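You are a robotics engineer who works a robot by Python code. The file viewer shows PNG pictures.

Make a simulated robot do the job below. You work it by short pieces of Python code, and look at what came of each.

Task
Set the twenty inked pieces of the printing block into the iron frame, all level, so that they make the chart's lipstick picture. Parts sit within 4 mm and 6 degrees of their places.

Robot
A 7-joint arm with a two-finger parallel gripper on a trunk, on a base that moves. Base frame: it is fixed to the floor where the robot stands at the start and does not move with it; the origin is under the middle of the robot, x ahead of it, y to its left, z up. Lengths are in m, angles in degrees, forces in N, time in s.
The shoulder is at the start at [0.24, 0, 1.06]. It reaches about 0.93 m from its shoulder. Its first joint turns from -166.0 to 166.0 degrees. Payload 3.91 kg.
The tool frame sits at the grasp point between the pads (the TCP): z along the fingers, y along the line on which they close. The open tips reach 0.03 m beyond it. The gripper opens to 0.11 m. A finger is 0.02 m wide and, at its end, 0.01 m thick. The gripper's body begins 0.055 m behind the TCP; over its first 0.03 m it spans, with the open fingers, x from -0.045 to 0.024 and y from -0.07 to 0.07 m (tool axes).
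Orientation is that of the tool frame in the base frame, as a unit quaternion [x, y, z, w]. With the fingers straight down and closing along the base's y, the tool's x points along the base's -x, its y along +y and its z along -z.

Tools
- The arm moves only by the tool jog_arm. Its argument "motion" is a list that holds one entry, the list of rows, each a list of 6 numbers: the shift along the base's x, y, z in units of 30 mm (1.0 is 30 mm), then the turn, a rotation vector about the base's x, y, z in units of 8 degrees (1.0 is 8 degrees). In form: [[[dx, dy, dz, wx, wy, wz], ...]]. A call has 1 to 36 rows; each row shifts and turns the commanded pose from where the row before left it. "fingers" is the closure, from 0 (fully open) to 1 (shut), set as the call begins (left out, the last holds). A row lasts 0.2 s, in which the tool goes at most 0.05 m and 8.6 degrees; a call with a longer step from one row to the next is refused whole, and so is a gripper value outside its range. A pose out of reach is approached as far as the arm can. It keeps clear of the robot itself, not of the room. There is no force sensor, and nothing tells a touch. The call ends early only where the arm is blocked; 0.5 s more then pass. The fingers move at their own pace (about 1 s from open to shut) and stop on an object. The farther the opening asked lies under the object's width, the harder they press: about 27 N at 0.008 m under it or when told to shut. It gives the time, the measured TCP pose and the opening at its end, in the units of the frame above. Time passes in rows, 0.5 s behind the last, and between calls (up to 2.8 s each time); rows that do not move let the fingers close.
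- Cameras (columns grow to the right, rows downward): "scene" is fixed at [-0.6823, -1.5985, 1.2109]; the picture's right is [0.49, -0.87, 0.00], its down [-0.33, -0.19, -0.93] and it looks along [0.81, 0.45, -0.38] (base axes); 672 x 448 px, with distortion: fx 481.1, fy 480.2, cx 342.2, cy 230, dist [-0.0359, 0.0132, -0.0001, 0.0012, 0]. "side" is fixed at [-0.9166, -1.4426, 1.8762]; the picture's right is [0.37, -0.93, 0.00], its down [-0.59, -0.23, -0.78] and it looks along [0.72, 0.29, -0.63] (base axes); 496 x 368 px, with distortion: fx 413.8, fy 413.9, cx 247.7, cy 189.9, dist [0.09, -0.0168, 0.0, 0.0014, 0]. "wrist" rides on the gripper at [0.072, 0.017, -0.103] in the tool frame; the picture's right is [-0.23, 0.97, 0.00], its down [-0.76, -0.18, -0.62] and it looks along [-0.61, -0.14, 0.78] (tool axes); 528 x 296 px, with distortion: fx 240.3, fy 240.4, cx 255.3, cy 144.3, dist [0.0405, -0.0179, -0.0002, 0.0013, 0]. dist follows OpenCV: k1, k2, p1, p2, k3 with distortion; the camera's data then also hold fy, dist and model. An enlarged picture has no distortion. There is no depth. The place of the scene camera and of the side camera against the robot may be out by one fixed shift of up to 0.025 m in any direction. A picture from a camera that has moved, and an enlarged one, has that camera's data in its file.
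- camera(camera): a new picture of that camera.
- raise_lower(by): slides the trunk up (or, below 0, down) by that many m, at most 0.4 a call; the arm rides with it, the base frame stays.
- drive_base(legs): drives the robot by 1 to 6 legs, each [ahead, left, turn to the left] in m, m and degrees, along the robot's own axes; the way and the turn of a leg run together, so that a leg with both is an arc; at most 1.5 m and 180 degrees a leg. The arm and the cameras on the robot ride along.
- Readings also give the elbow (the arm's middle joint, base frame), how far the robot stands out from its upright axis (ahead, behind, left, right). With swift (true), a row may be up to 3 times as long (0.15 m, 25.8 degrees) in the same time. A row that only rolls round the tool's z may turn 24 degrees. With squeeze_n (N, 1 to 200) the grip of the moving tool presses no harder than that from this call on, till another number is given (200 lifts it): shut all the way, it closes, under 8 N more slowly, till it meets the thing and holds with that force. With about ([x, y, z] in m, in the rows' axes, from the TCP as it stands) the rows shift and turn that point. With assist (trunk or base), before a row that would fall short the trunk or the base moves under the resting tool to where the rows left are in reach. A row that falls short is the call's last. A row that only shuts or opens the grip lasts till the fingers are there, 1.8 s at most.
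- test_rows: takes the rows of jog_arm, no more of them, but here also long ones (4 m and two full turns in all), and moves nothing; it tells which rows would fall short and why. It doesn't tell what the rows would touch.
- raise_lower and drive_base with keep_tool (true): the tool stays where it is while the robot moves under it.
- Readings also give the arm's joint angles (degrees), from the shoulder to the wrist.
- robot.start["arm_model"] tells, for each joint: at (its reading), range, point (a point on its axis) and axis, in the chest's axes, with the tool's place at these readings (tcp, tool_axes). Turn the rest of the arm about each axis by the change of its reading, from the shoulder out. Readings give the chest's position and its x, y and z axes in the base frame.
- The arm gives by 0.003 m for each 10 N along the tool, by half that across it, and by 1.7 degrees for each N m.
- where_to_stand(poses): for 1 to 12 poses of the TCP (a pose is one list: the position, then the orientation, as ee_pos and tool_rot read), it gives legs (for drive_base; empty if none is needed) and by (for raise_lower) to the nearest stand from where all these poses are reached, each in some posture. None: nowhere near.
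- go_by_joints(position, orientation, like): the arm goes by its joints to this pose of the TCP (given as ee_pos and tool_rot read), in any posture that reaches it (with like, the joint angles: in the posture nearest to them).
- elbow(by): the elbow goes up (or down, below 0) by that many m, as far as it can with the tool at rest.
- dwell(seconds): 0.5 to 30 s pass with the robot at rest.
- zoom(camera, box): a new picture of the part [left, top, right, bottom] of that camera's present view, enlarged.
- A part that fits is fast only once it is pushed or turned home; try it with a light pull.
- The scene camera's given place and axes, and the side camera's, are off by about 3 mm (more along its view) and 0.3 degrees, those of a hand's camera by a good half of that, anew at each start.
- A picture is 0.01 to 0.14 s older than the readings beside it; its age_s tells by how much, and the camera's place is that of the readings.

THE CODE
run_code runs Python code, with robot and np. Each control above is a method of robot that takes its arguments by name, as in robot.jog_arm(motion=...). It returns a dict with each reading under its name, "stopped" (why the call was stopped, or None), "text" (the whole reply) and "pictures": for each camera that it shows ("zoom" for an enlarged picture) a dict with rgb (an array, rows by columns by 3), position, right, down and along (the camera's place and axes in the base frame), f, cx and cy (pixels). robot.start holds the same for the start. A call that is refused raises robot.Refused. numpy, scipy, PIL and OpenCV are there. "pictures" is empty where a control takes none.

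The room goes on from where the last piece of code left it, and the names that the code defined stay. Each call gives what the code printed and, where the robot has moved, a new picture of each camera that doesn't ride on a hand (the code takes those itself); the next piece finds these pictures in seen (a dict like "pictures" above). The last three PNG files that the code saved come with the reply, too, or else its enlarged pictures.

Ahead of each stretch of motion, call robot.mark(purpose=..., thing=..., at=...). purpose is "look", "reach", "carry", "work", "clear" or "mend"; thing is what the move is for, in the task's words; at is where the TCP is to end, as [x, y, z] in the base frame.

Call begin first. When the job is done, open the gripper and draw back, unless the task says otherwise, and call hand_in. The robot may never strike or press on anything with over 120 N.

Request:
begin()

```text
The code runs in /workdir/runs/start0.
t: 0.0
ee_pos: [0.2934, -0.3809, 1.1061]
tool_rot: [0.0, 1.0, 0.001, 0.0]
gripper_width: 0.1099
joint angles: [18.9, 112.1, 64.0, 112.3, 58.9, 103.5, 39.9]
elbow: [0.5403, -0.1347, 1.2089]
trunk travel left (down, up): [-0.575, 0.107]
robot x, y, heading: [0.0016, 0.0006, 0.2]
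stands out: [0.613, 0.34, 0.34, 0.451]
chest position: [0.1408, 0.0006, 1.0602]
chest axes: [[1.0, 0.0, 0.0], [0.0, 1.0, 0.0], [0.0, 0.0, 1.0]]
at 0 s; pictures: scene, side
```

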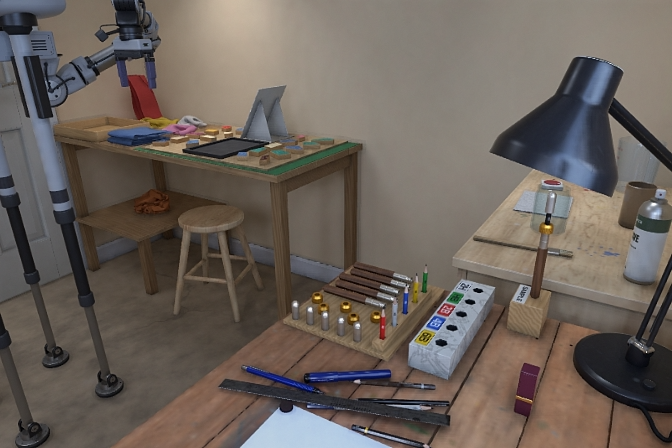

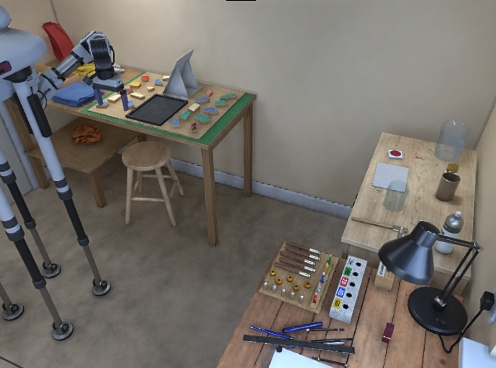

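```python
from PIL import Image
import cv2
print({k:(v if k not in('pictures','text') else '...') for k,v in robot.start.items()})
def save(p,name,s=1):
    im=Image.fromarray(p['rgb'] if isinstance(p,dict) else p)
    if s!=1: im=im.resize((int(im.width*s),int(im.height*s)),Image.LANCZOS)
    im.save(name)
z1=robot.zoom(camera='scene',box=[140,75,370,190])
p=z1['pictures']['zoom']; print({k:v for k,v in p.items() if k!='rgb'},p['rgb'].shape); save(p,'z1.png')
z2=robot.zoom(camera='side',box=[85,40,260,150]); p=z2['pictures']['zoom']; save(p,'z2.png'); print({k:v for k,v in p.items() if k!='rgb'},p['rgb'].shape)
w=robot.camera(camera='wrist'); p=w['pictures']['wrist']; save(p,'w.png',2);print({k:v for k,v in p.items() if k!='rgb'},p['rgb'].shape)
```

```text
{'stopped': None, 'text': '...', 't': 0.0, 'ee_pos': [0.2934, -0.3809, 1.1061], 'tool_rot': [0.0, 1.0, 0.001, 0.0], 'gripper_width': 0.1099, 'joint angles': [18.9, 112.1, 64.0, 112.3, 58.9, 103.5, 39.9], 'elbow': [0.5403, -0.1347, 1.2089], 'trunk travel left (down, up)': [-0.575, 0.107], 'robot x, y, heading': [0.0016, 0.0006, 0.2], 'stands out': [0.613, 0.34, 0.34, 0.451], 'chest position': [0.1408, 0.0006, 1.0602], 'chest axes': [[1.0, 0.0, 0.0], [0.0, 1.0, 0.0], [0.0, 0.0, 1.0]], 'pictures': '...', 'arm_model': {'at': [18.94, 112.06, 64.01, 112.31, 58.94, 103.46, 39.88], 'range': [[-164.0, 164.0], [-66.0, 124.0], [-147.0, 147.0], [2.0, 147.0], [-164.0, 164.0], [-115.0, 115.0], [-172.0, 172.0]], 'point': [[0.1, 0.0, 0.1], [0.1, 0.0, 0.0], [0.1947, -0.0325, 0.0406], [0.3998, -0.1364, 0.1495], [0.3364, -0.2287, 0.1941], [0.1536, -0.3812, 0.2512], [0.1536, -0.3812, 0.1812]], 'axis': [[0.0, 0.0, -1.0], [-0.3246, -0.9459, 0.0], [0.8766, -0.3008, 0.3756], [0.1771, -0.524, -0.8331], [-0.7467, -0.623, 0.2331], [0.6407, -0.7678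, -0.0001], [-0.0004, -0.0002, -1.0]], 'slides': [False, False, False, False, False, False, False], 'tcp': [0.1535, -0.3812, 0.0462], 'tool_axes': [[-1.0, 0.0006, 0.0004], [0.0006, 1.0, -0.0002], [-0.0004, -0.0002, -1.0]]}}
{'position': array([-0.6823, -1.5985,  1.2109]), 'right': array([ 0.488 , -0.8728,  0.    ]), 'down': array([-0.3312, -0.1851, -0.9252]), 'along': array([ 0.8076,  0.4515, -0.3794]), 'f': 1391.5, 'cx': 591.3, 'cy': 508.8, 'age_s': 0.053} (448, 672, 3)
{'position': array([-0.9166, -1.4426,  1.8762]), 'right': array([ 0.3687, -0.9295,  0.    ]), 'down': array([-0.5859, -0.2324, -0.7764]), 'along': array([ 0.7216,  0.2863, -0.6303]), 'f': 1186.1, 'cx': 460.6, 'cy': 453.1, 'age_s': 0.087} (369, 496, 3)
{'position': array([ 0.221 , -0.3641,  1.211 ]), 'right': array([ 2.264e-01,  9.740e-01, -9.000e-04]), 'down': array([ 0.7619, -0.1765,  0.6232]), 'along': array([ 0.6069, -0.1418, -0.7821]), 'f': 240.3, 'cx': 255.3, 'cy': 144.3, 'fy': 240.4, 'dist': array([ 0.0405, -0.0179, -0.0002,  0.0013,  0.    ]), 'model': 'radial', 'age_s': 0.049} (296, 528, 3)
at 0 s; pictures: z1.png, z2.png, w.png
```

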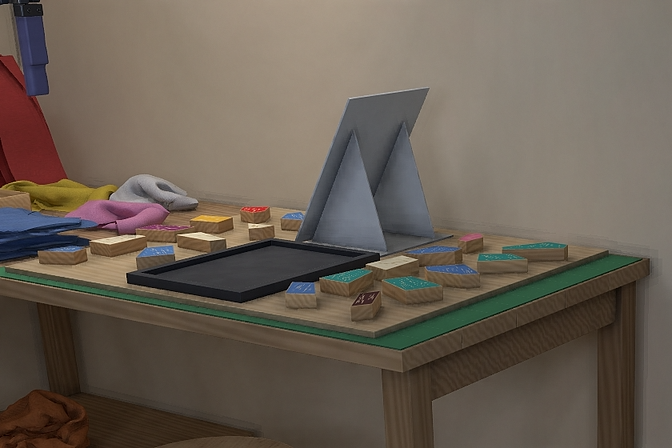

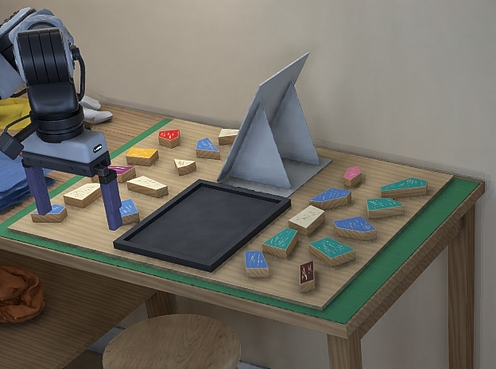

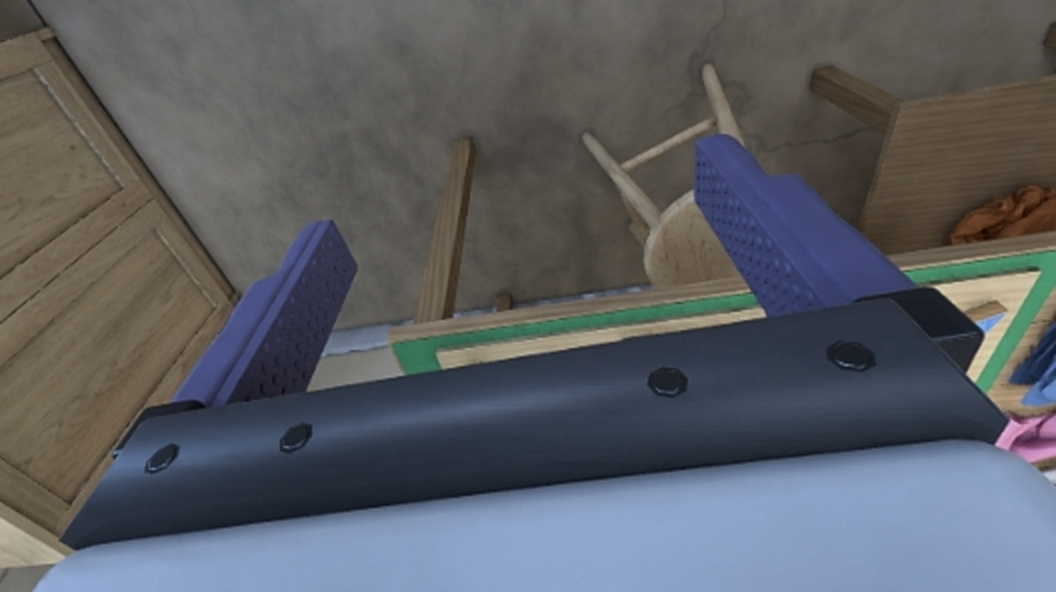

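```python
def ray(p,uv):
    uv=np.atleast_2d(np.array(uv,float))
    if 'dist' in p and p.get('dist') is not None:
        K=np.array([[p['f'],0,p['cx']],[0,p.get('fy',p['f']),p['cy']],[0,0,1]])
        n=cv2.undistortPoints(uv.reshape(-1,1,2),K,np.array(p['dist'],float)).reshape(-1,2)
    else:
        n=(uv-[p['cx'],p['cy']])/p['f']
    d=n[:,:1]*np.array(p['right'])+n[:,1:]*np.array(p['down'])+np.array(p['along'])
    return d/np.linalg.norm(d,axis=1,keepdims=True)
def onz(p,uv,z):
    d=ray(p,uv); o=np.array(p['position']); return o+d*((z-o[2])/d[:,2])[:,None]
def proj(p,X):
    X=np.atleast_2d(X)-np.array(p['position'])
    x=X@np.array(p['right']);y=X@np.array(p['down']);z=X@np.array(p['along'])
    x=x/z;y=y/z
    if 'dist' in p and p.get('dist') is not None:
        k1,k2,p1,p2,k3=p['dist'];r2=x*x+y*y;g=1+k1*r2+k2*r2*r2+k3*r2**3
        x,y=x*g+2*p1*x*y+p2*(r2+2*x*x),y*g+p1*(r2+2*y*y)+2*p2*x*y
    return np.stack([x*p['f']+p['cx'],y*p.get('fy',p['f'])+p['cy']],1)
def tri(*obs):
    A=np.zeros((3,3));b=np.zeros(3)
    for p,uv in obs:
        d=ray(p,uv)[0];M=np.eye(3)-np.outer(d,d);A+=M;b+=M@np.array(p['position'])
    X=np.linalg.solve(A,b)
    return X,[np.round(proj(p,X)[0]-uv,1) for p,uv in obs]
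P1=z1['pictures']['zoom'];P2=z2['pictures']['zoom']
for n,a,b in [('frame near',(241,292),(210,266)),('frame left',(127,274),(113,242)),('frame right',(380,254),(291,199)),('frame far',(272,239),(200,180)),('table corner',(403,351),(347,325)),('table corner2',(649,258),(485,181)),('chart top1',(349,98),(260,84)),('chart top2',(429,88),(309,52)),('chartbase',(386,252),(290,191)),('board corner',(376,333),(323,307))]:
    print(n,tri((P1,a),(P2,b)))
Z={}
Z['s1']=robot.zoom(camera='scene',box=[145,110,257,185])['pictures']['zoom']
Z['s2']=robot.zoom(camera='scene',box=[230,110,342,185])['pictures']['zoom']
Z['d1']=robot.zoom(camera='side',box=[92,65,175,127])['pictures']['zoom']
Z['d2']=robot.zoom(camera='side',box=[160,80,243,142])['pictures']['zoom']
save(Z['s1'],'a.png',1.5);save(Z['d1'],'b.png',2);save(Z['d2'],'c.png',2)
```

```text
frame near (array([ 0.66275242, -0.32435426,  0.78344579]), [array([ 2.6, -1.3]), array([-1.7,  1.2])])
frame left (array([ 0.67274438, -0.10832374,  0.78218104]), [array([ 3.3, -1.7]), array([-2.2,  1.6])])
frame right (array([ 0.94859311, -0.33577813,  0.78270274]), [array([ 3.4, -1.6]), array([-2.4,  1.4])])
frame far (array([ 0.95267169, -0.12540302,  0.7835996 ]), [array([ 3.2, -1.6]), array([-2.3,  1.4])])
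table corner (array([ 0.613809  , -0.62082692,  0.75688851]), [array([ 3.2, -1.6]), array([-2.1,  1.3])])
table corner2 (array([ 1.20652228, -0.64934377,  0.76105014]), [array([ 3.4, -1.4]), array([-2.5,  1.1])])
chart top1 (array([ 0.97277455, -0.27802612,  0.99942579]), [array([ 3.9, -1.8]), array([-2.9,  1.6])])
chart top2 (array([ 1.15934883, -0.28605677,  0.99782288]), [array([ 3.4, -1.5]), array([-2.5,  1.3])])
chartbase (array([ 0.99656973, -0.30841642,  0.77344593]), [array([ 2.5, -1.2]), array([-1.8,  1. ])])
board corner (array([ 0.63792248, -0.56309871,  0.7657583 ]), [array([ 3.3, -1.6]), array([-2.2,  1.3])])
at 0 s; pictures: a.png, b.png, c.png
```

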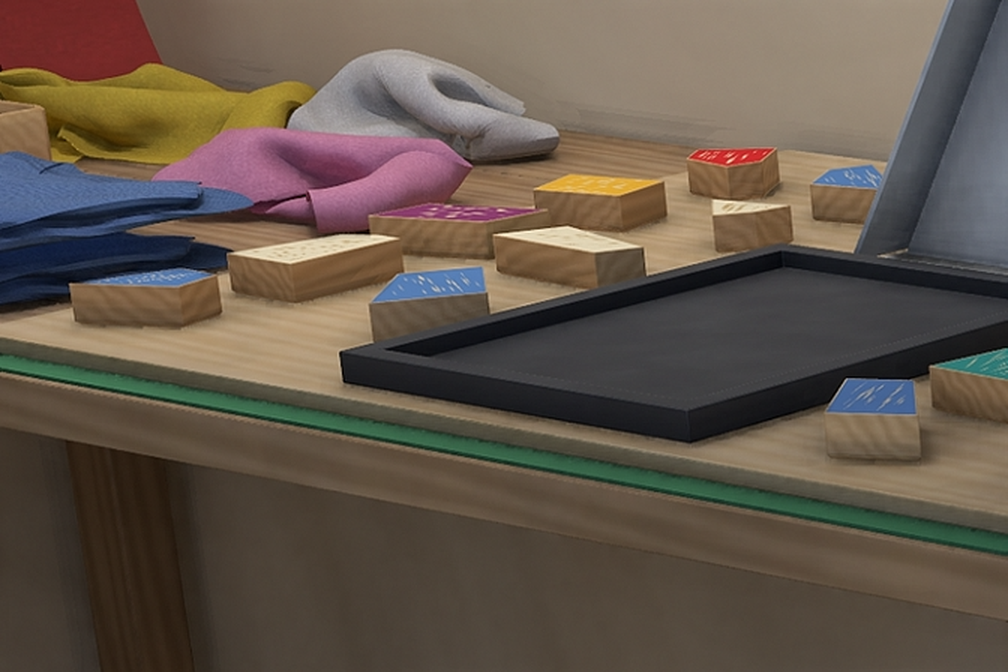

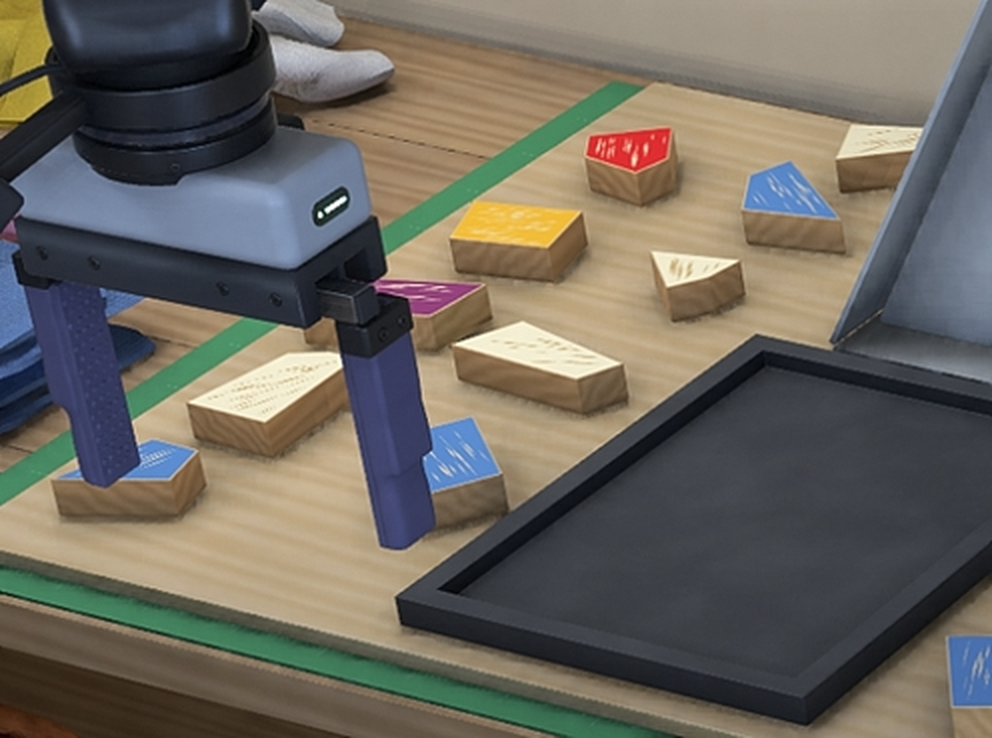

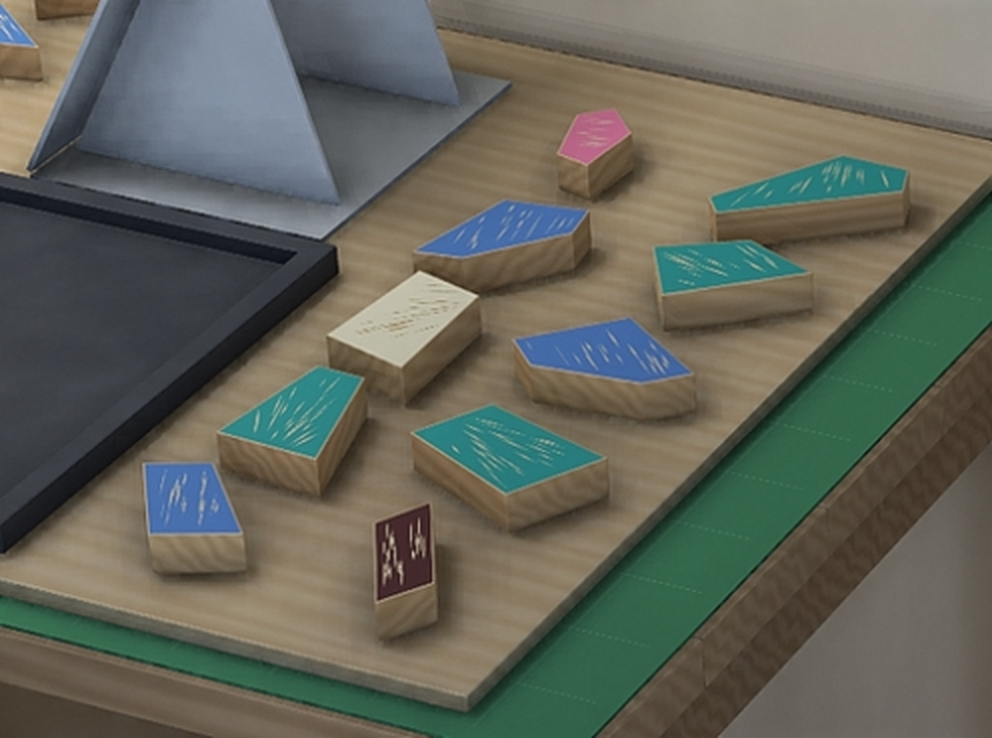

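```python
Z['s3']=robot.zoom(camera='scene',box=[0,0,400,448])['pictures']['zoom']
Z['d3']=robot.zoom(camera='side',box=[0,0,280,368])['pictures']['zoom']
print(Z['s3']['rgb'].shape,Z['d3']['rgb'].shape)
save(Z['s3'],'a.png',2);save(Z['d3'],'b.png',2.5)
import os,time
print(os.getcwd())
print([m for m in dir(robot) if not m.startswith('_')])
```

```text
(448, 672, 3) (369, 496, 3)
/workdir/runs/start0
['Refused', 'start']
at 0 s; pictures: a.png, b.png
```

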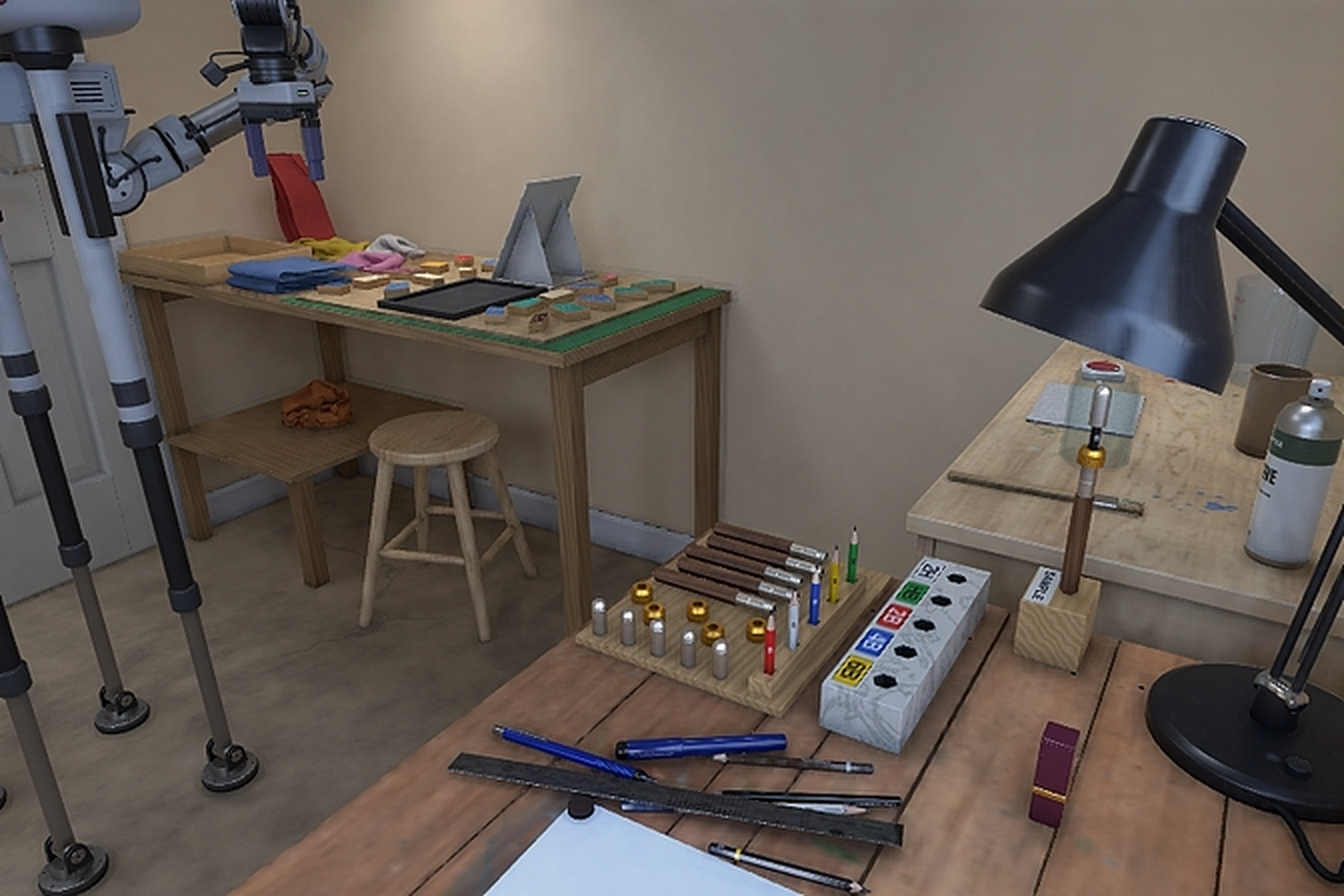

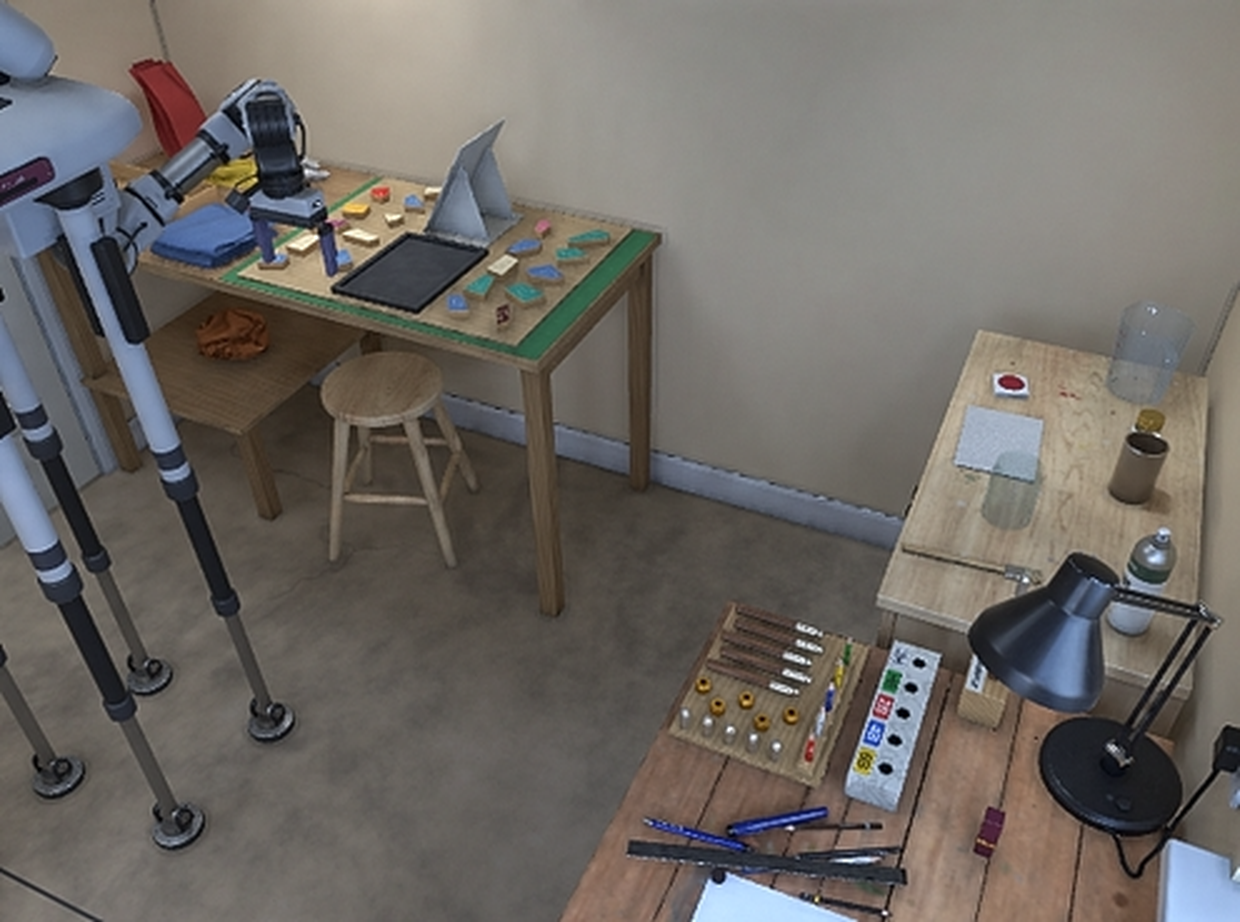

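```python
np.set_printoptions(precision=4,suppress=True,linewidth=160)
S=Z['s3'];D=Z['d3']
for n,a,b in [('stool1',(364,626),(334,560)),('stool2',(484,640),(451,565)),('stool3',(532,576),(474,490)),('tleg',(315,585),(269,518)),('foot1',(230,772),(271,722)),('foot2',(122,713),(149,677)),('foot3',(72,872),(178,827)),('seat',(434,432),(381,382))]:
    a=np.array(a)/2;b=np.array(b)/2.5
    print(n,tri((S,a),(D,b))[0],onz(S,a,0.0),onz(D,b,0.0))
print(onz(D,np.array([[551,613],[57,778]])/2.5,0))
# pieces rough
L={'blue1':(130,465),'cream1':(265,385),'blue2':(455,455),'cream2':(540,350),'purple':(420,295),'yellow':(520,222),'cream3':(692,267),'red':(630,148),'blue3':(787,197),'cream4':(880,142)}
R={'blue4':(190,497),'maroon':(403,552),'teal1':(295,418),'teal2':(507,447),'cream5':(405,317),'blue5':(605,350),'blue6':(505,230),'teal3':(725,267),'teal4':(820,183),'pink':(595,137)}
rough={}
for k,v in L.items(): rough[k]=onz(Z['d1'],np.array(v)/2,0.787)[0]
for k,v in R.items(): rough[k]=onz(Z['d2'],np.array(v)/2,0.787)[0]
for k,v in rough.items(): print(k,v)
poses=[list(map(float,rough[k]))+[0,1,0,0] for k in ['blue1','red','cream4','pink','teal4','maroon','blue4']]
print(robot.where_to_stand(poses=poses)['text'])
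```

```text
stool1 [0.6116 0.0074 0.0041] [[0.6098 0.0121 0.    ]] [[0.6207 0.0102 0.    ]]
stool2 [ 0.7077 -0.2778  0.0015] [[ 0.7026 -0.2761  0.    ]] [[ 0.7153 -0.2781  0.    ]]
stool3 [ 0.9937 -0.1907  0.004 ] [[ 0.9956 -0.1858  0.    ]] [[ 1.0011 -0.1888  0.    ]]
tleg [0.6834 0.2598 0.0075] [[0.687  0.2705 0.    ]] [[0.6942 0.2666 0.    ]]
foot1 [ 0.1281 -0.1611  0.0051] [[ 0.126  -0.1562  0.    ]] [[ 0.1363 -0.1573  0.    ]]
foot2 [0.1213 0.1593 0.0234] [[0.1327 0.1925 0.    ]] [[0.1386 0.1802 0.    ]]
foot3 [-0.1567 -0.1543  0.0123] [[-0.1562 -0.1412  0.    ]] [[-0.1468 -0.1449  0.    ]]
seat [ 0.8205 -0.0777  0.4417] [[1.6707 0.7935 0.    ]] [[1.3641 0.3416 0.    ]]
[[ 0.6578 -0.5872  0.    ]
 [-0.1474  0.1681 -0.    ]]
blue1 [0.7335 0.074  0.787 ]
cream1 [0.8248 0.0642 0.787 ]
blue2 [ 0.7977 -0.0611  0.787 ]
cream2 [ 0.9048 -0.0374  0.787 ]
purple [0.9342 0.0511 0.787 ]
yellow [1.0233 0.052  0.787 ]
cream3 [ 1.0108 -0.0568  0.787 ]
red [1.1203 0.0488 0.787 ]
blue3 [ 1.0988 -0.0583  0.787 ]
cream4 [ 1.1747 -0.0684  0.787 ]
blue4 [ 0.715 -0.393  0.787]
maroon [ 0.7074 -0.5011  0.787 ]
teal1 [ 0.7941 -0.402   0.787 ]
teal2 [ 0.8055 -0.5019  0.787 ]
cream5 [ 0.8971 -0.4038  0.787 ]
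blue5 [ 0.9024 -0.5035  0.787 ]
blue6 [ 0.9924 -0.4078  0.787 ]
teal3 [ 0.9966 -0.5207  0.787 ]
teal4 [ 1.0927 -0.5273  0.787 ]
pink [ 1.0976 -0.4046  0.787 ]
legs: [[0.3, -0.225, 0.0]]
by: -0.2
at 0 s; pictures: scene, side
```

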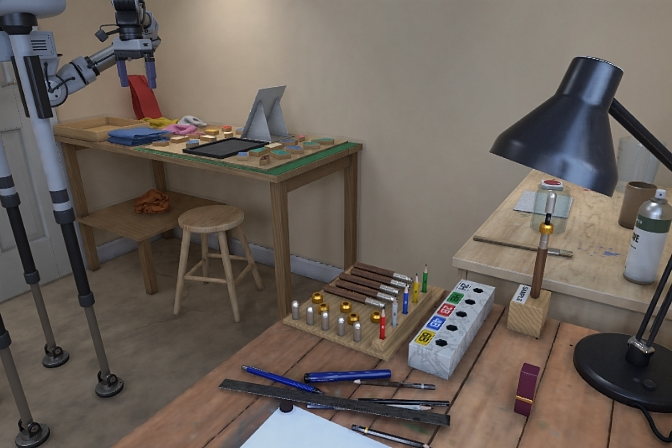

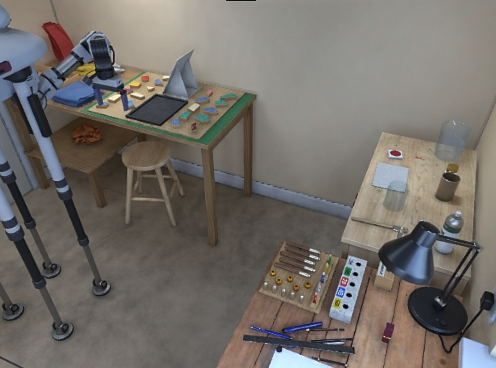

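```python
from scipy.spatial.transform import Rotation as Rot
from scipy.optimize import least_squares
AM=robot.start['arm_model']
q0=np.array(AM['at']);PT=np.array(AM['point']);AX=np.array(AM['axis']);AX/=np.linalg.norm(AX,axis=1,keepdims=True);RG=np.array(AM['range'])
T0p=np.array(AM['tcp']);T0R=np.array(AM['tool_axes']).T
def fk(q,full=False):
    R=np.eye(3);t=np.zeros(3);pts=[];axs=[]
    for i in range(7):
        pts.append(R@PT[i]+t);axs.append(R@AX[i])
        Ri=Rot.from_rotvec(AX[i]*np.radians(q[i]-q0[i])).as_matrix()
        t=t+R@(PT[i]-Ri@PT[i]);R=R@Ri
    if full: return R@T0p+t,R@T0R,np.array(pts),np.array(axs)
    return R@T0p+t,R@T0R
for q in [np.zeros(7),np.array([0,90,0,90,0,0,0.])]:
    p,R,pts,axs=fk(q,True);print(p,R,pts,axs,sep='\n')
Z['s4']=robot.zoom(camera='scene',box=[85,20,197,95])['pictures']['zoom']
a=Z['s4']['rgb'].copy();b=Z['d1']['rgb'].copy()
tips=np.array([[0.2934+dx,-0.3809+dy,1.0761] for dx in(-.01,.01) for dy in(-.065,-.055,.055,.065)])
def drawpts(p,X,s=2,col=(255,0,0)):
    im=cv2.resize(p['rgb'],None,fx=s,fy=s,interpolation=cv2.INTER_CUBIC)
    for u in proj(p,X): cv2.circle(im,(int((u[0]+.5)*s),int((u[1]+.5)*s)),2,col,-1)
    return im
save(drawpts(Z['s4'],tips),'a.png');save(drawpts(Z['d1'],tips),'b.png')
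```

```text
[ 0.0999 -0.     -0.925 ]
[[-1.      0.0001 -0.0001]
 [ 0.0001  1.     -0.0001]
 [ 0.0001 -0.0001 -1.    ]]
[[ 0.1     0.      0.1   ]
 [ 0.1     0.      0.    ]
 [ 0.1    -0.     -0.108 ]
 [ 0.1353 -0.0001 -0.36  ]
 [ 0.1    -0.     -0.4752]
 [ 0.0999 -0.     -0.72  ]
 [ 0.0999 -0.0001 -0.79  ]]
[[ 0.      0.     -1.    ]
 [-0.     -1.      0.    ]
 [ 0.      0.     -1.    ]
 [-0.0001 -1.      0.    ]
 [ 0.     -0.     -1.    ]
 [-0.0002 -1.      0.0001]
 [-0.0001 -0.0001 -1.    ]]
[ 0.4954 -0.0001  0.6003]
[[ 1.      0.      0.0001]
 [-0.      1.     -0.0002]
 [-0.0001  0.0002  1.    ]]
[[ 0.1     0.      0.1   ]
 [ 0.1     0.      0.    ]
 [ 0.208  -0.      0.    ]
 [ 0.46   -0.0001  0.0353]
 [ 0.4953 -0.      0.1505]
 [ 0.4953 -0.0001  0.3953]
 [ 0.4953 -0.0001  0.4653]]
[[ 0.      0.     -1.    ]
 [-0.     -1.      0.    ]
 [ 1.      0.      0.    ]
 [-0.     -1.     -0.0001]
 [-0.     -0.0001  1.    ]
 [ 0.     -1.     -0.0002]
 [ 0.0001 -0.0002  1.    ]]
at 0 s; pictures: a.png, b.png
```

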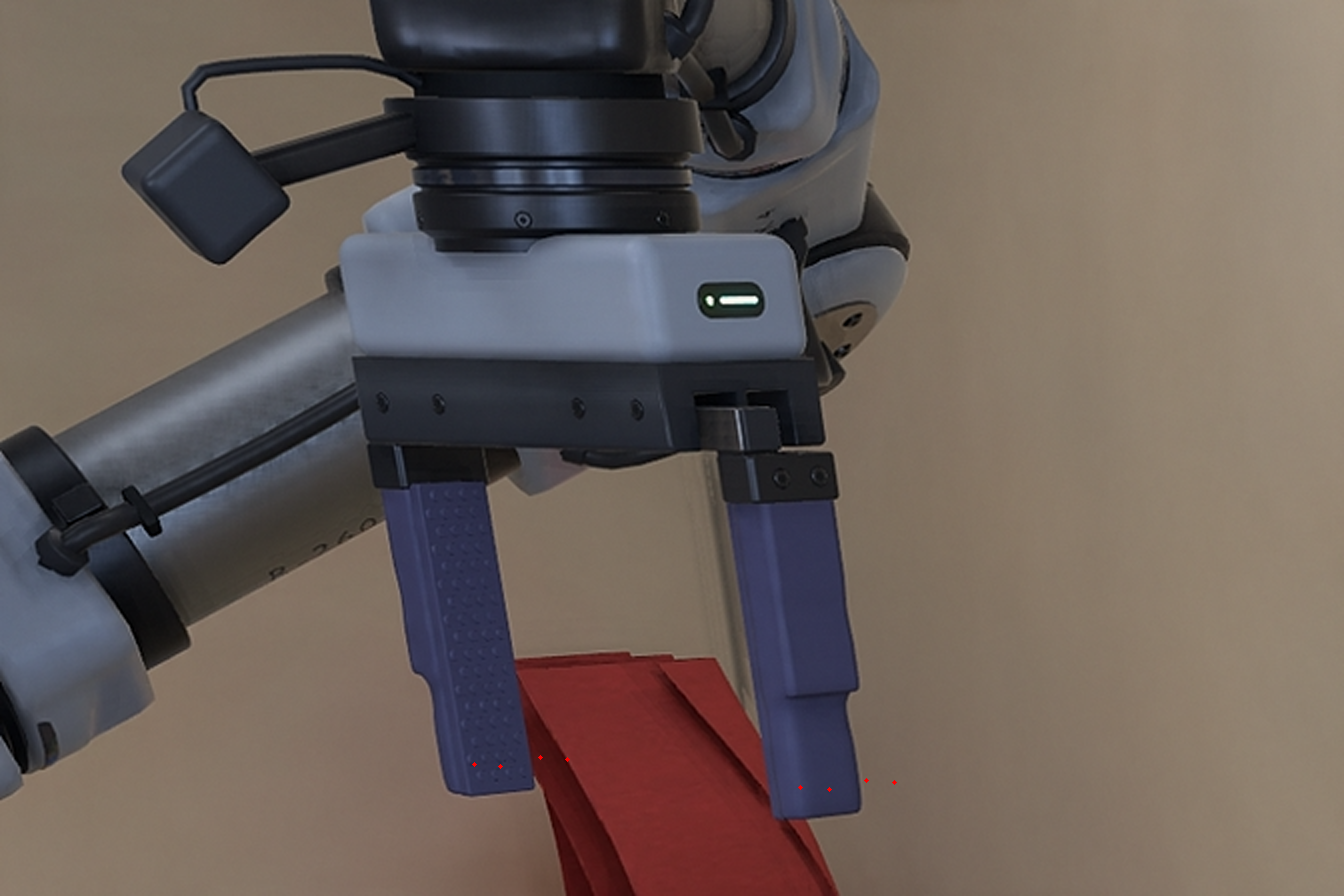

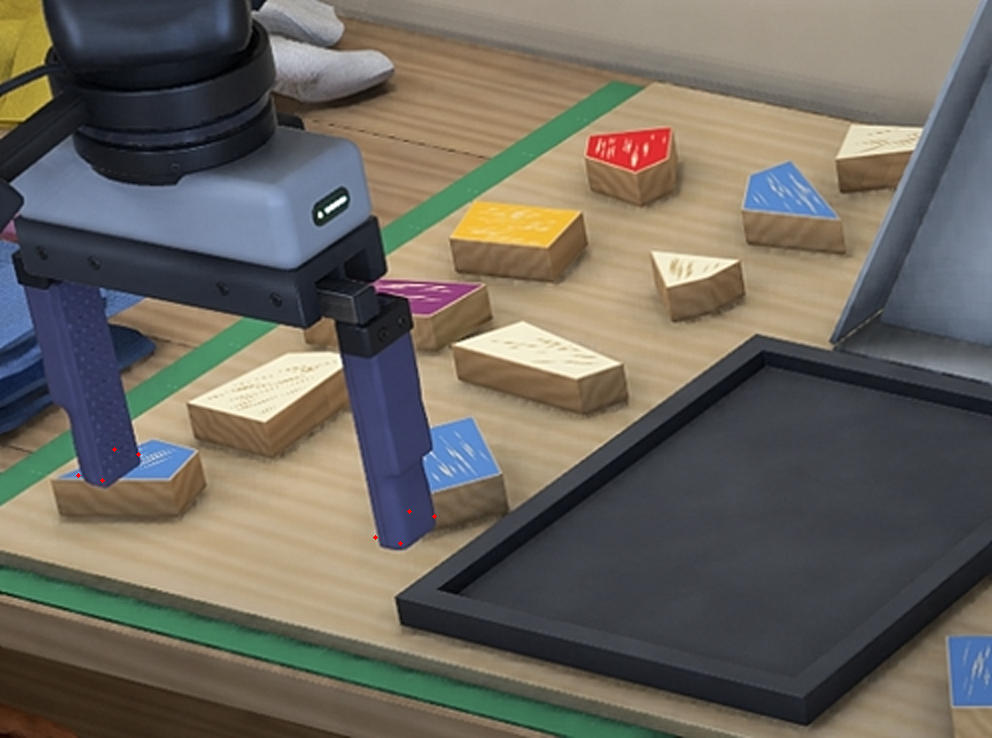

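```python
def Rdown(yaw):
    # yaw 0: tool x = -X, y=+Y ; camera looks toward heading 'yaw'
    return Rot.from_euler('z',yaw,degrees=True).as_matrix()@np.diag([-1.,1,-1])
def ik(p,R,qs,w=1e-4):
    def f(q):
        pp,RR=fk(q)
        return np.r_[(pp-p),0.2*Rot.from_matrix(RR@R.T).as_rotvec(),w*np.radians(q-qs)]
    r=least_squares(f,np.clip(qs,RG[:,0]+1e-3,RG[:,1]-1e-3),bounds=(RG[:,0],RG[:,1]),x_scale=50)
    return r.x,np.linalg.norm(r.fun[:6])
tg={'cream4':(1.178,-0.07),'red':(1.125,0.045),'teal4':(1.097,-0.53),'pink':(1.10,-0.408),'fnear':(0.715,-0.22),'fnearR':(0.71,-0.29),'fnearL':(0.715,-0.15),'blue4':(0.72,-0.395),'blue1':(0.737,0.07),'fmid':(0.82,-0.22)}
for bx,by,cz in [(0.26,-0.2,1.06),(0.26,-0.2,1.13),(0.245,-0.2,1.06)]:
    ch=np.array([bx+0.14,by,cz]);print(ch)
    for k,v in tg.items():
        q,e=ik(np.array([*v,0.815])-ch,Rdown(0),np.array([-30,110,40,90,30,80,0.]))
        print(k,np.round(q),round(e,4),fk(q,True)[2][3]+ch)
```

```text
[ 0.4  -0.2   1.06]
cream4 [-33.  90.  98.  45.  84.  84. 168.] 0.0 [ 0.8199 -0.0314  1.0536]
red [-49.  88.  94.  56.  90.  85. 172.] 0.0048 [0.7607 0.0504 1.0462]
teal4 [  4.  90.  98.  50.  85.  84. 126.] 0.0 [ 0.8563 -0.2624  1.0552]
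pink [-14.  92.  99.  68.  85.  82. 127.] 0.0 [ 0.8573 -0.1438  1.0658]
fnear [-71.  62.  92. 147. 101. 115. 104.] 0.0368 [0.6356 0.0875 0.8874]
fnearR [-53.  61.  92. 147. 102. 115.  87.] 0.0281 [0.7175 0.0305 0.8857]
fnearL [-89.  61.  92. 147. 101. 115. 123.] 0.0335 [0.5383 0.1152 0.8868]
blue4 [-27. 102. 102. 143.  93.  73.  66.] 0.0 [ 0.8298 -0.0672  1.1264]
blue1 [-111.  106.  105.  131.   87.   69.  162.] 0.0 [0.4056 0.1379 1.1479]
fmid [-63. 104. 103. 138.  90.  71. 106.] 0.0 [0.6916 0.0964 1.1394]
[ 0.4  -0.2   1.13]
cream4 [-31.  84. 101.  41.  86.  79. 170.] 0.0 [ 0.8236 -0.0441  1.0878]
red [-48.  84. 100.  54.  90.  78. 172.] 0.0075 [0.7642 0.0437 1.0892]
teal4 [  6.  85. 101.  46.  86.  79. 128.] 0.0 [ 0.8519 -0.2732  1.0893]
pink [-13.  87. 103.  65.  87.  76. 128.] 0.0 [ 0.8575 -0.1526  1.1024]
fnear [-84.  51. 110. 147. 124. 115. 116.] 0.0217 [0.5627 0.0664 0.8935]
fnearR [-66.  50. 109. 147. 125. 115.  99.] 0.0135 [0.6421 0.0317 0.8913]
fnearL [-102.   51.  109.  147.  124.  115.  135.] 0.0186 [0.4762 0.0719 0.8927]
blue4 [-23.  98. 115. 140. 105.  67.  62.] 0.0 [ 0.8418 -0.0873  1.1661]
blue1 [-103.  109.  121.  129.   93.   54.  159.] 0.0 [0.4528 0.1441 1.2311]
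fmid [-56. 104. 118. 135. 100.  61. 102.] 0.0 [0.7214 0.0769 1.2015]
[ 0.385 -0.2    1.06 ]
cream4 [-29.  87.  92.  37.  90.  86. 172.] 0.0008 [ 0.8163 -0.0561  1.0416]
red [-47.  88.  94.  53.  90.  84. 172.] 0.0105 [0.7558 0.0395 1.0472]
teal4 [  7.  89.  98.  43.  85.  84. 130.] 0.0 [ 0.8377 -0.2799  1.0519]
pink [-12.  91.  99.  63.  85.  83. 130.] 0.0 [ 0.844  -0.1561  1.0628]
fnear [-71.  61.  92. 147. 102. 115. 105.] 0.0265 [0.6196 0.0867 0.8853]
fnearR [-54.  61.  91. 147. 104. 115.  89.] 0.0186 [0.6968 0.034  0.8833]
fnearL [-88.  61.  91. 147. 103. 115. 123.] 0.0234 [0.529  0.1132 0.8846]
blue4 [-28. 102. 102. 141.  92.  73.  69.] 0.0 [ 0.8127 -0.0616  1.1255]
blue1 [-109.  105.  104.  129.   87.   70.  162.] 0.0 [0.4049 0.1427 1.1436]
fmid [-62. 103. 103. 135.  90.  71. 108.] 0.0 [0.682  0.0938 1.1354]
at 0 s; pictures: none, as the robot has not moved
```

```python
robot.mark(purpose='reach',thing='the pieces and the iron frame on the table',at=[0.523,-0.591,1.206])
r=robot.drive_base(legs=[[0.23,-0.21,0]]);print(r['text'])
r=robot.raise_lower(by=0.09);print(r['text'])
print([k for k in r])
w=robot.camera(camera='wrist');print(w['text']);save(w['pictures']['wrist'],'w.png',2)
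```

```text
t: 2.3
ee_pos: [0.5244, -0.5889, 1.106]
tool_rot: [0.0, 1.0, 0.001, 0.0]
gripper_width: 0.1099
joint angles: [18.9, 112.1, 64.0, 112.3, 58.9, 103.5, 39.9]
elbow: [0.7743, -0.3459, 1.2138]
trunk travel left (down, up): [-0.575, 0.107]
robot x, y, heading: [0.2282, -0.2088, 0.3]
stands out: [0.613, 0.34, 0.34, 0.451]
chest position: [0.3692, -0.2074, 1.0601]
chest axes: [[1.0, 0.0012, 0.0004], [-0.0012, 1.0, -0.0003], [-0.0004, 0.0003, 1.0]]
t: 4.0
ee_pos: [0.5244, -0.5891, 1.1959]
tool_rot: [0.0, 1.0, 0.001, 0.0]
gripper_width: 0.1099
joint angles: [18.9, 112.3, 63.9, 112.0, 58.7, 103.5, 40.0]
elbow: [0.7702, -0.3473, 1.2977]
trunk travel left (down, up): [-0.665, 0.017]
robot x, y, heading: [0.2287, -0.2092, 0.3]
stands out: [0.612, 0.34, 0.34, 0.451]
chest position: [0.3709, -0.2096, 1.1474]
chest axes: [[1.0, 0.0012, -0.0001], [-0.0012, 1.0, 0.0], [0.0001, 0.0, 1.0]]
['stopped', 'text', 't', 'ee_pos', 'tool_rot', 'gripper_width', 'joint angles', 'elbow', 'trunk travel left (down, up)', 'robot x, y, heading', 'stands out', 'chest position', 'chest axes', 'pictures']
taken
at 4 s; pictures: scene, side, w.png
```

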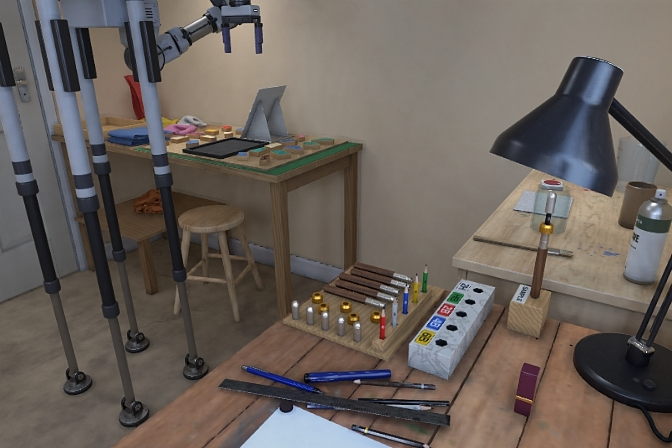

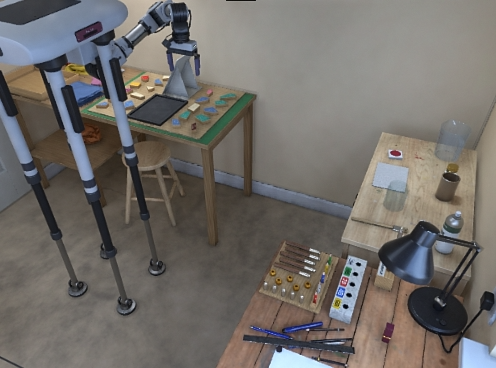

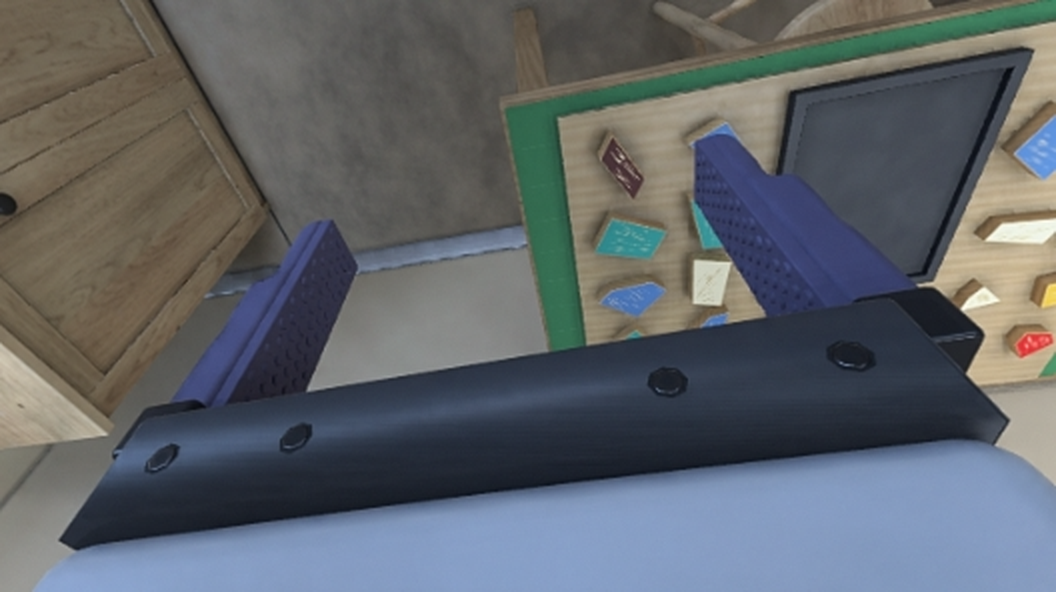

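```python
import pickle
last=r
VIEWS={}
def mosaic(name,S=5,region=(0,0,528,200),tile=None):
    F=240.3*S;W=int(560*S);H=int(240*S);cx=272*S;cy=152*S
    acc=np.zeros((H,W,3),np.float32);wt=np.zeros((H,W),np.float32)
    tw=528/S;th=296/S
    nx=int(np.ceil((region[2]-region[0]-tw)/(tw*0.9)))+1 if region[2]-region[0]>tw else 1
    ny=int(np.ceil((region[3]-region[1]-th)/(th*0.88)))+1 if region[3]-region[1]>th else 1
    infos=[]
    for y in np.linspace(region[1],max(region[1],region[3]-th),ny):
        for x in np.linspace(region[0],max(region[0],region[2]-tw),nx):
            x=min(x,528-tw);y=min(y,296-th)
            p=robot.zoom(camera='wrist',box=[float(x),float(y),float(x+tw),float(y+th)])['pictures']['zoom']
            s=F/p['f'];M=np.array([[s,0,cx-s*p['cx']],[0,s,cy-s*p['cy']]])
            h,w=p['rgb'].shape[:2]
            wy=np.minimum(np.arange(h),np.arange(h)[::-1]);wx=np.minimum(np.arange(w),np.arange(w)[::-1])
            ww=np.clip(np.minimum(wy[:,None],wx[None,:])-1,0,15).astype(np.float32)
            a=cv2.warpAffine(p['rgb'].astype(np.float32),M,(W,H),flags=cv2.INTER_CUBIC);b=cv2.warpAffine(ww,M,(W,H))
            acc+=a*b[...,None];wt+=b;infos.append({k:v for k,v in p.items() if k!='rgb'})
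    v=dict(infos[0]);v.update(rgb=np.clip(acc/np.maximum(wt,1e-6)[...,None],0,255).astype(np.uint8),f=F,cx=cx,cy=cy,infos=infos,ee=np.array(last['ee_pos']),rot=np.array(last['tool_rot']),q=np.array(last['joint angles']),width=last['gripper_width'])
    VIEWS[name]=v
    pickle.dump(v,open(f'view_{name}.pkl','wb'))
    return v
t=time.time();v=mosaic('L0',S=4,region=(240,0,528,200));print(time.time()-t)
for i in v['infos'][:5]: print(i)
save(v['rgb'][:,1000:],'w.png')
print(robot.test_rows(motion=[[[0.25/0.03,0.17/0.03,-0.05/0.03,0,0,0],[-0.1/0.03,0.25/0.03,0,0,0,0],[0.15/.03,0.2/.03,0,0,0,0]]])['text'])
```

```text
9.690924882888794
{'position': array([ 0.4511, -0.5732,  1.3004]), 'right': array([0.2269, 0.9739, 0.0003]), 'down': array([ 0.7627, -0.1778,  0.6218]), 'along': array([ 0.6057, -0.1408, -0.7832]), 'f': 972.1, 'cx': 61.8, 'cy': 576.7, 'age_s': 0.022}
{'position': array([ 0.4511, -0.5732,  1.3004]), 'right': array([0.2269, 0.9739, 0.0003]), 'down': array([ 0.7627, -0.1778,  0.6218]), 'along': array([ 0.6057, -0.1408, -0.7832]), 'f': 970.1, 'cx': -244.8, 'cy': 573.7, 'age_s': 0.022}
{'position': array([ 0.4511, -0.5732,  1.3004]), 'right': array([0.2269, 0.9739, 0.0003]), 'down': array([ 0.7627, -0.1778,  0.6218]), 'along': array([ 0.6057, -0.1408, -0.7832]), 'f': 977.8, 'cx': -557.7, 'cy': 574.9, 'age_s': 0.022}
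{'position': array([ 0.4511, -0.5732,  1.3004]), 'right': array([0.2269, 0.9739, 0.0003]), 'down': array([ 0.7627, -0.1778,  0.6218]), 'along': array([ 0.6057, -0.1408, -0.7832]), 'f': 965.8, 'cx': 62.4, 'cy': 325.2, 'age_s': 0.022}
{'position': array([ 0.4511, -0.5732,  1.3004]), 'right': array([0.2269, 0.9739, 0.0003]), 'down': array([ 0.7627, -0.1778,  0.6218]), 'along': array([ 0.6057, -0.1408, -0.7832]), 'f': 967.9, 'cx': -245.3, 'cy': 324.9, 'age_s': 0.022}
every row is in reach
at 4 s; pictures: scene, side, w.png
```

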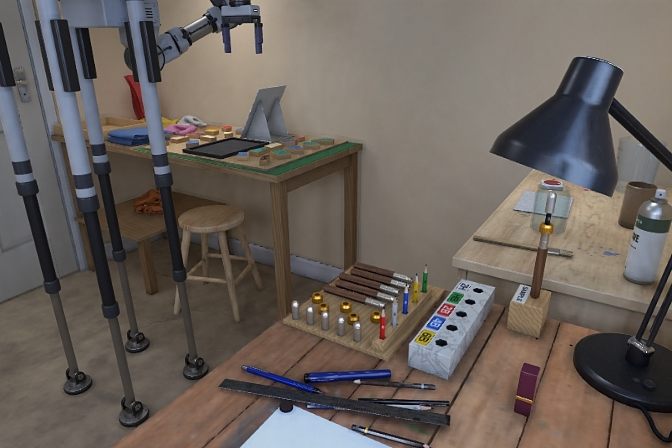

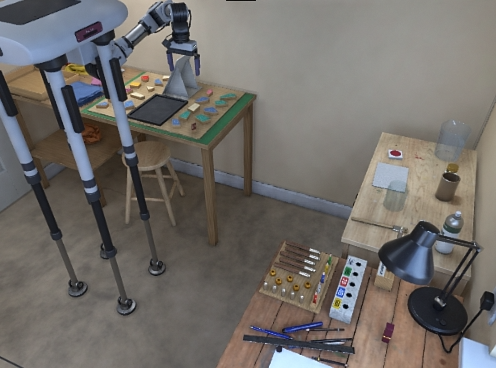

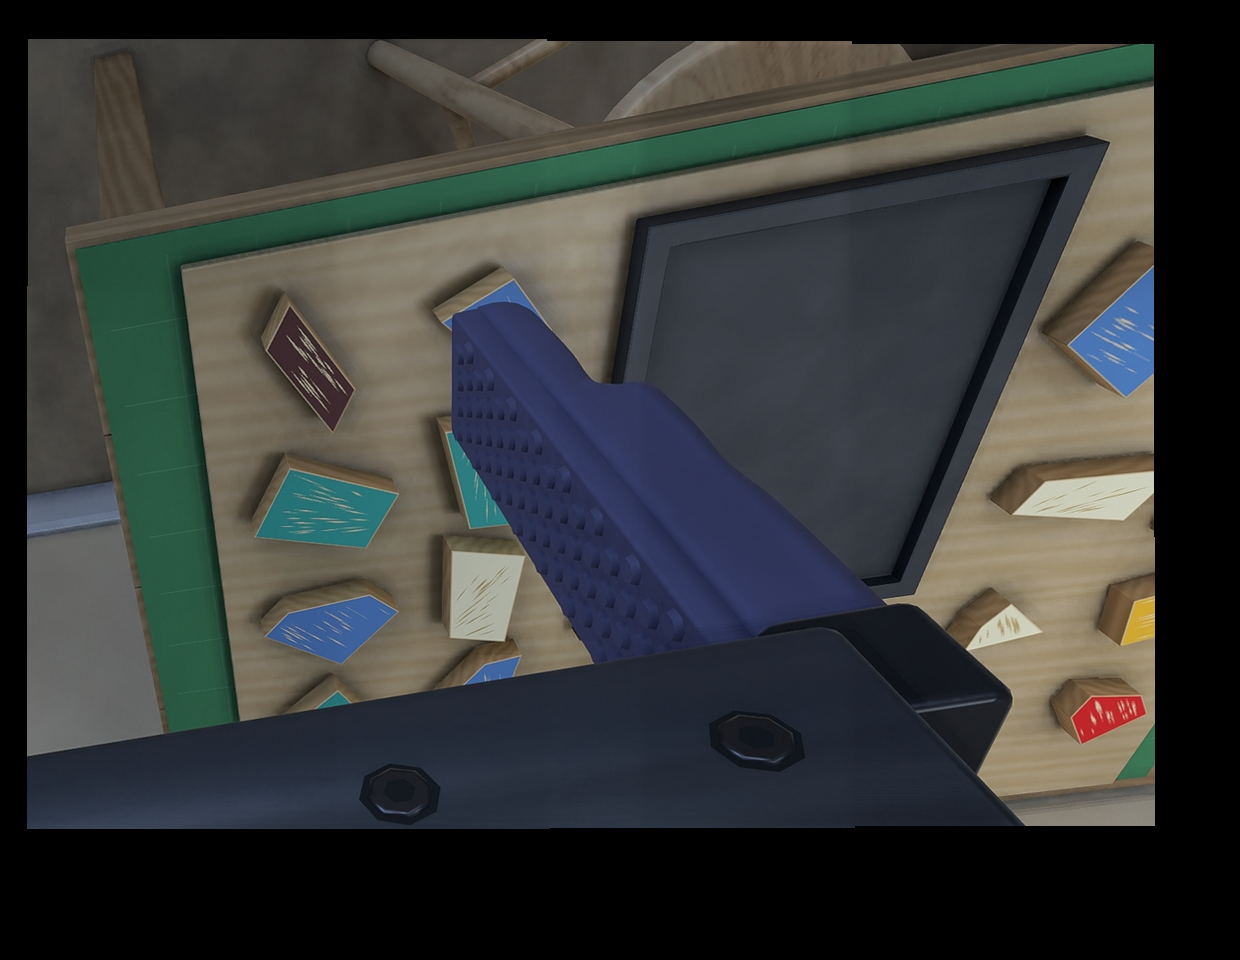

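```python
CAMP=np.array([0.072,0.017,-0.103])
Rt=Rot.from_quat(v['rot']).as_matrix()
CAMR=Rt.T@np.array([v['right'],v['down'],v['along']]).T
print(CAMR,Rt.T@(v['position']-v['ee']))
WD=np.array([0.0405,-0.0179,-0.0002,0.0013,0.])
def simcam(p,R):
    C=R@CAMR
    return dict(position=p+R@CAMP,right=C[:,0],down=C[:,1],along=C[:,2],f=240.3,fy=240.4,cx=255.3,cy=144.3,dist=WD)
occ=np.zeros((296,528),np.uint8)
for poly in [[(0,592),(0,560),(60,540),(115,445),(150,405),(200,400),(850,298),(930,286),(985,335),(1010,430),(1056,470),(1056,592)],[(175,402),(235,300),(275,268),(310,222),(332,218),(359,265),(305,395)],[(693,140),(730,132),(770,172),(800,176),(918,288),(765,320),(693,195)]]:
    cv2.fillPoly(occ,[np.array(poly)//2],1)
wimg=w['pictures']['wrist']['rgb']
chartq=np.array([[0.965,-0.17,0.775],[1.155,-0.178,0.775],[1.16,-0.286,0.998],[0.973,-0.278,0.998]])
frameq=np.array([[0.663,-0.324,0.783],[0.673,-0.108,0.783],[0.953,-0.125,0.783],[0.949,-0.336,0.783]])
def simview(p,R):
    c=simcam(np.array(p),R);im=np.full((296,528,3),200,np.uint8);im[occ>0]=60
    for Q,col in((chartq,(255,0,0)),(frameq,(0,0,255))):
        cv2.polylines(im,[proj(c,Q).astype(np.int32)],True,col,1)
    for k,X in rough.items():
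        a=np.linspace(0,6.28,12);cv2.polylines(im,[proj(c,X+0.04*np.c_[np.cos(a),np.sin(a),0*a]).astype(np.int32)],True,(0,130,0),1)
        cv2.putText(im,k,tuple(int(t) for t in proj(c,X)[0]-[15,0]),0,0.3,(0,0,0))
    return im
def tilt(rx,ry,yaw): return Rot.from_rotvec([rx,ry,0],degrees=True).as_matrix()@Rdown(yaw)
cands=[((0.69,-0.43,1.20),tilt(0,0,10)),((0.76,-0.43,1.17),tilt(0,0,10)),((0.66,-0.22,1.14),tilt(0,0,10)),((0.68,0.02,1.2),tilt(0,0,10)),((0.86,0.04,1.12),tilt(-35,0,-10)),((0.90,0.03,1.10),tilt(-25,-5,-40))]
ims=[simview(*c) for c in cands]
save(np.vstack([np.hstack(ims[i:i+2]) for i in (0,2,4)]),'a.png')
ch=np.array(last['chest position']);q=np.array(last['joint angles'])
for p,R in cands:
    q,e=ik(np.array(p)-ch,R,q);print(np.round(q),round(e,4))
```

```text
[[-0.2269 -0.7627 -0.6057]
 [ 0.9739 -0.1766 -0.1424]
 [ 0.0016 -0.6222  0.7829]] [ 0.0733  0.0161 -0.1045]
[-17. 101.  50. 123.  57. 115.  52.] 0.0
[-21.  97.  57. 118.  66. 115.  65.] 0.0
[-62.  89.  41. 147.  46. 115.  75.] 0.0
[-109.  101.   50.  123.   57.  115.  145.] 0.0
[-84.  83.  62.  91.  59. 111. 170.] 0.0
[-75.  72.  50. 103.  80. 115. 172.] 0.0751
at 4 s; pictures: a.png
```

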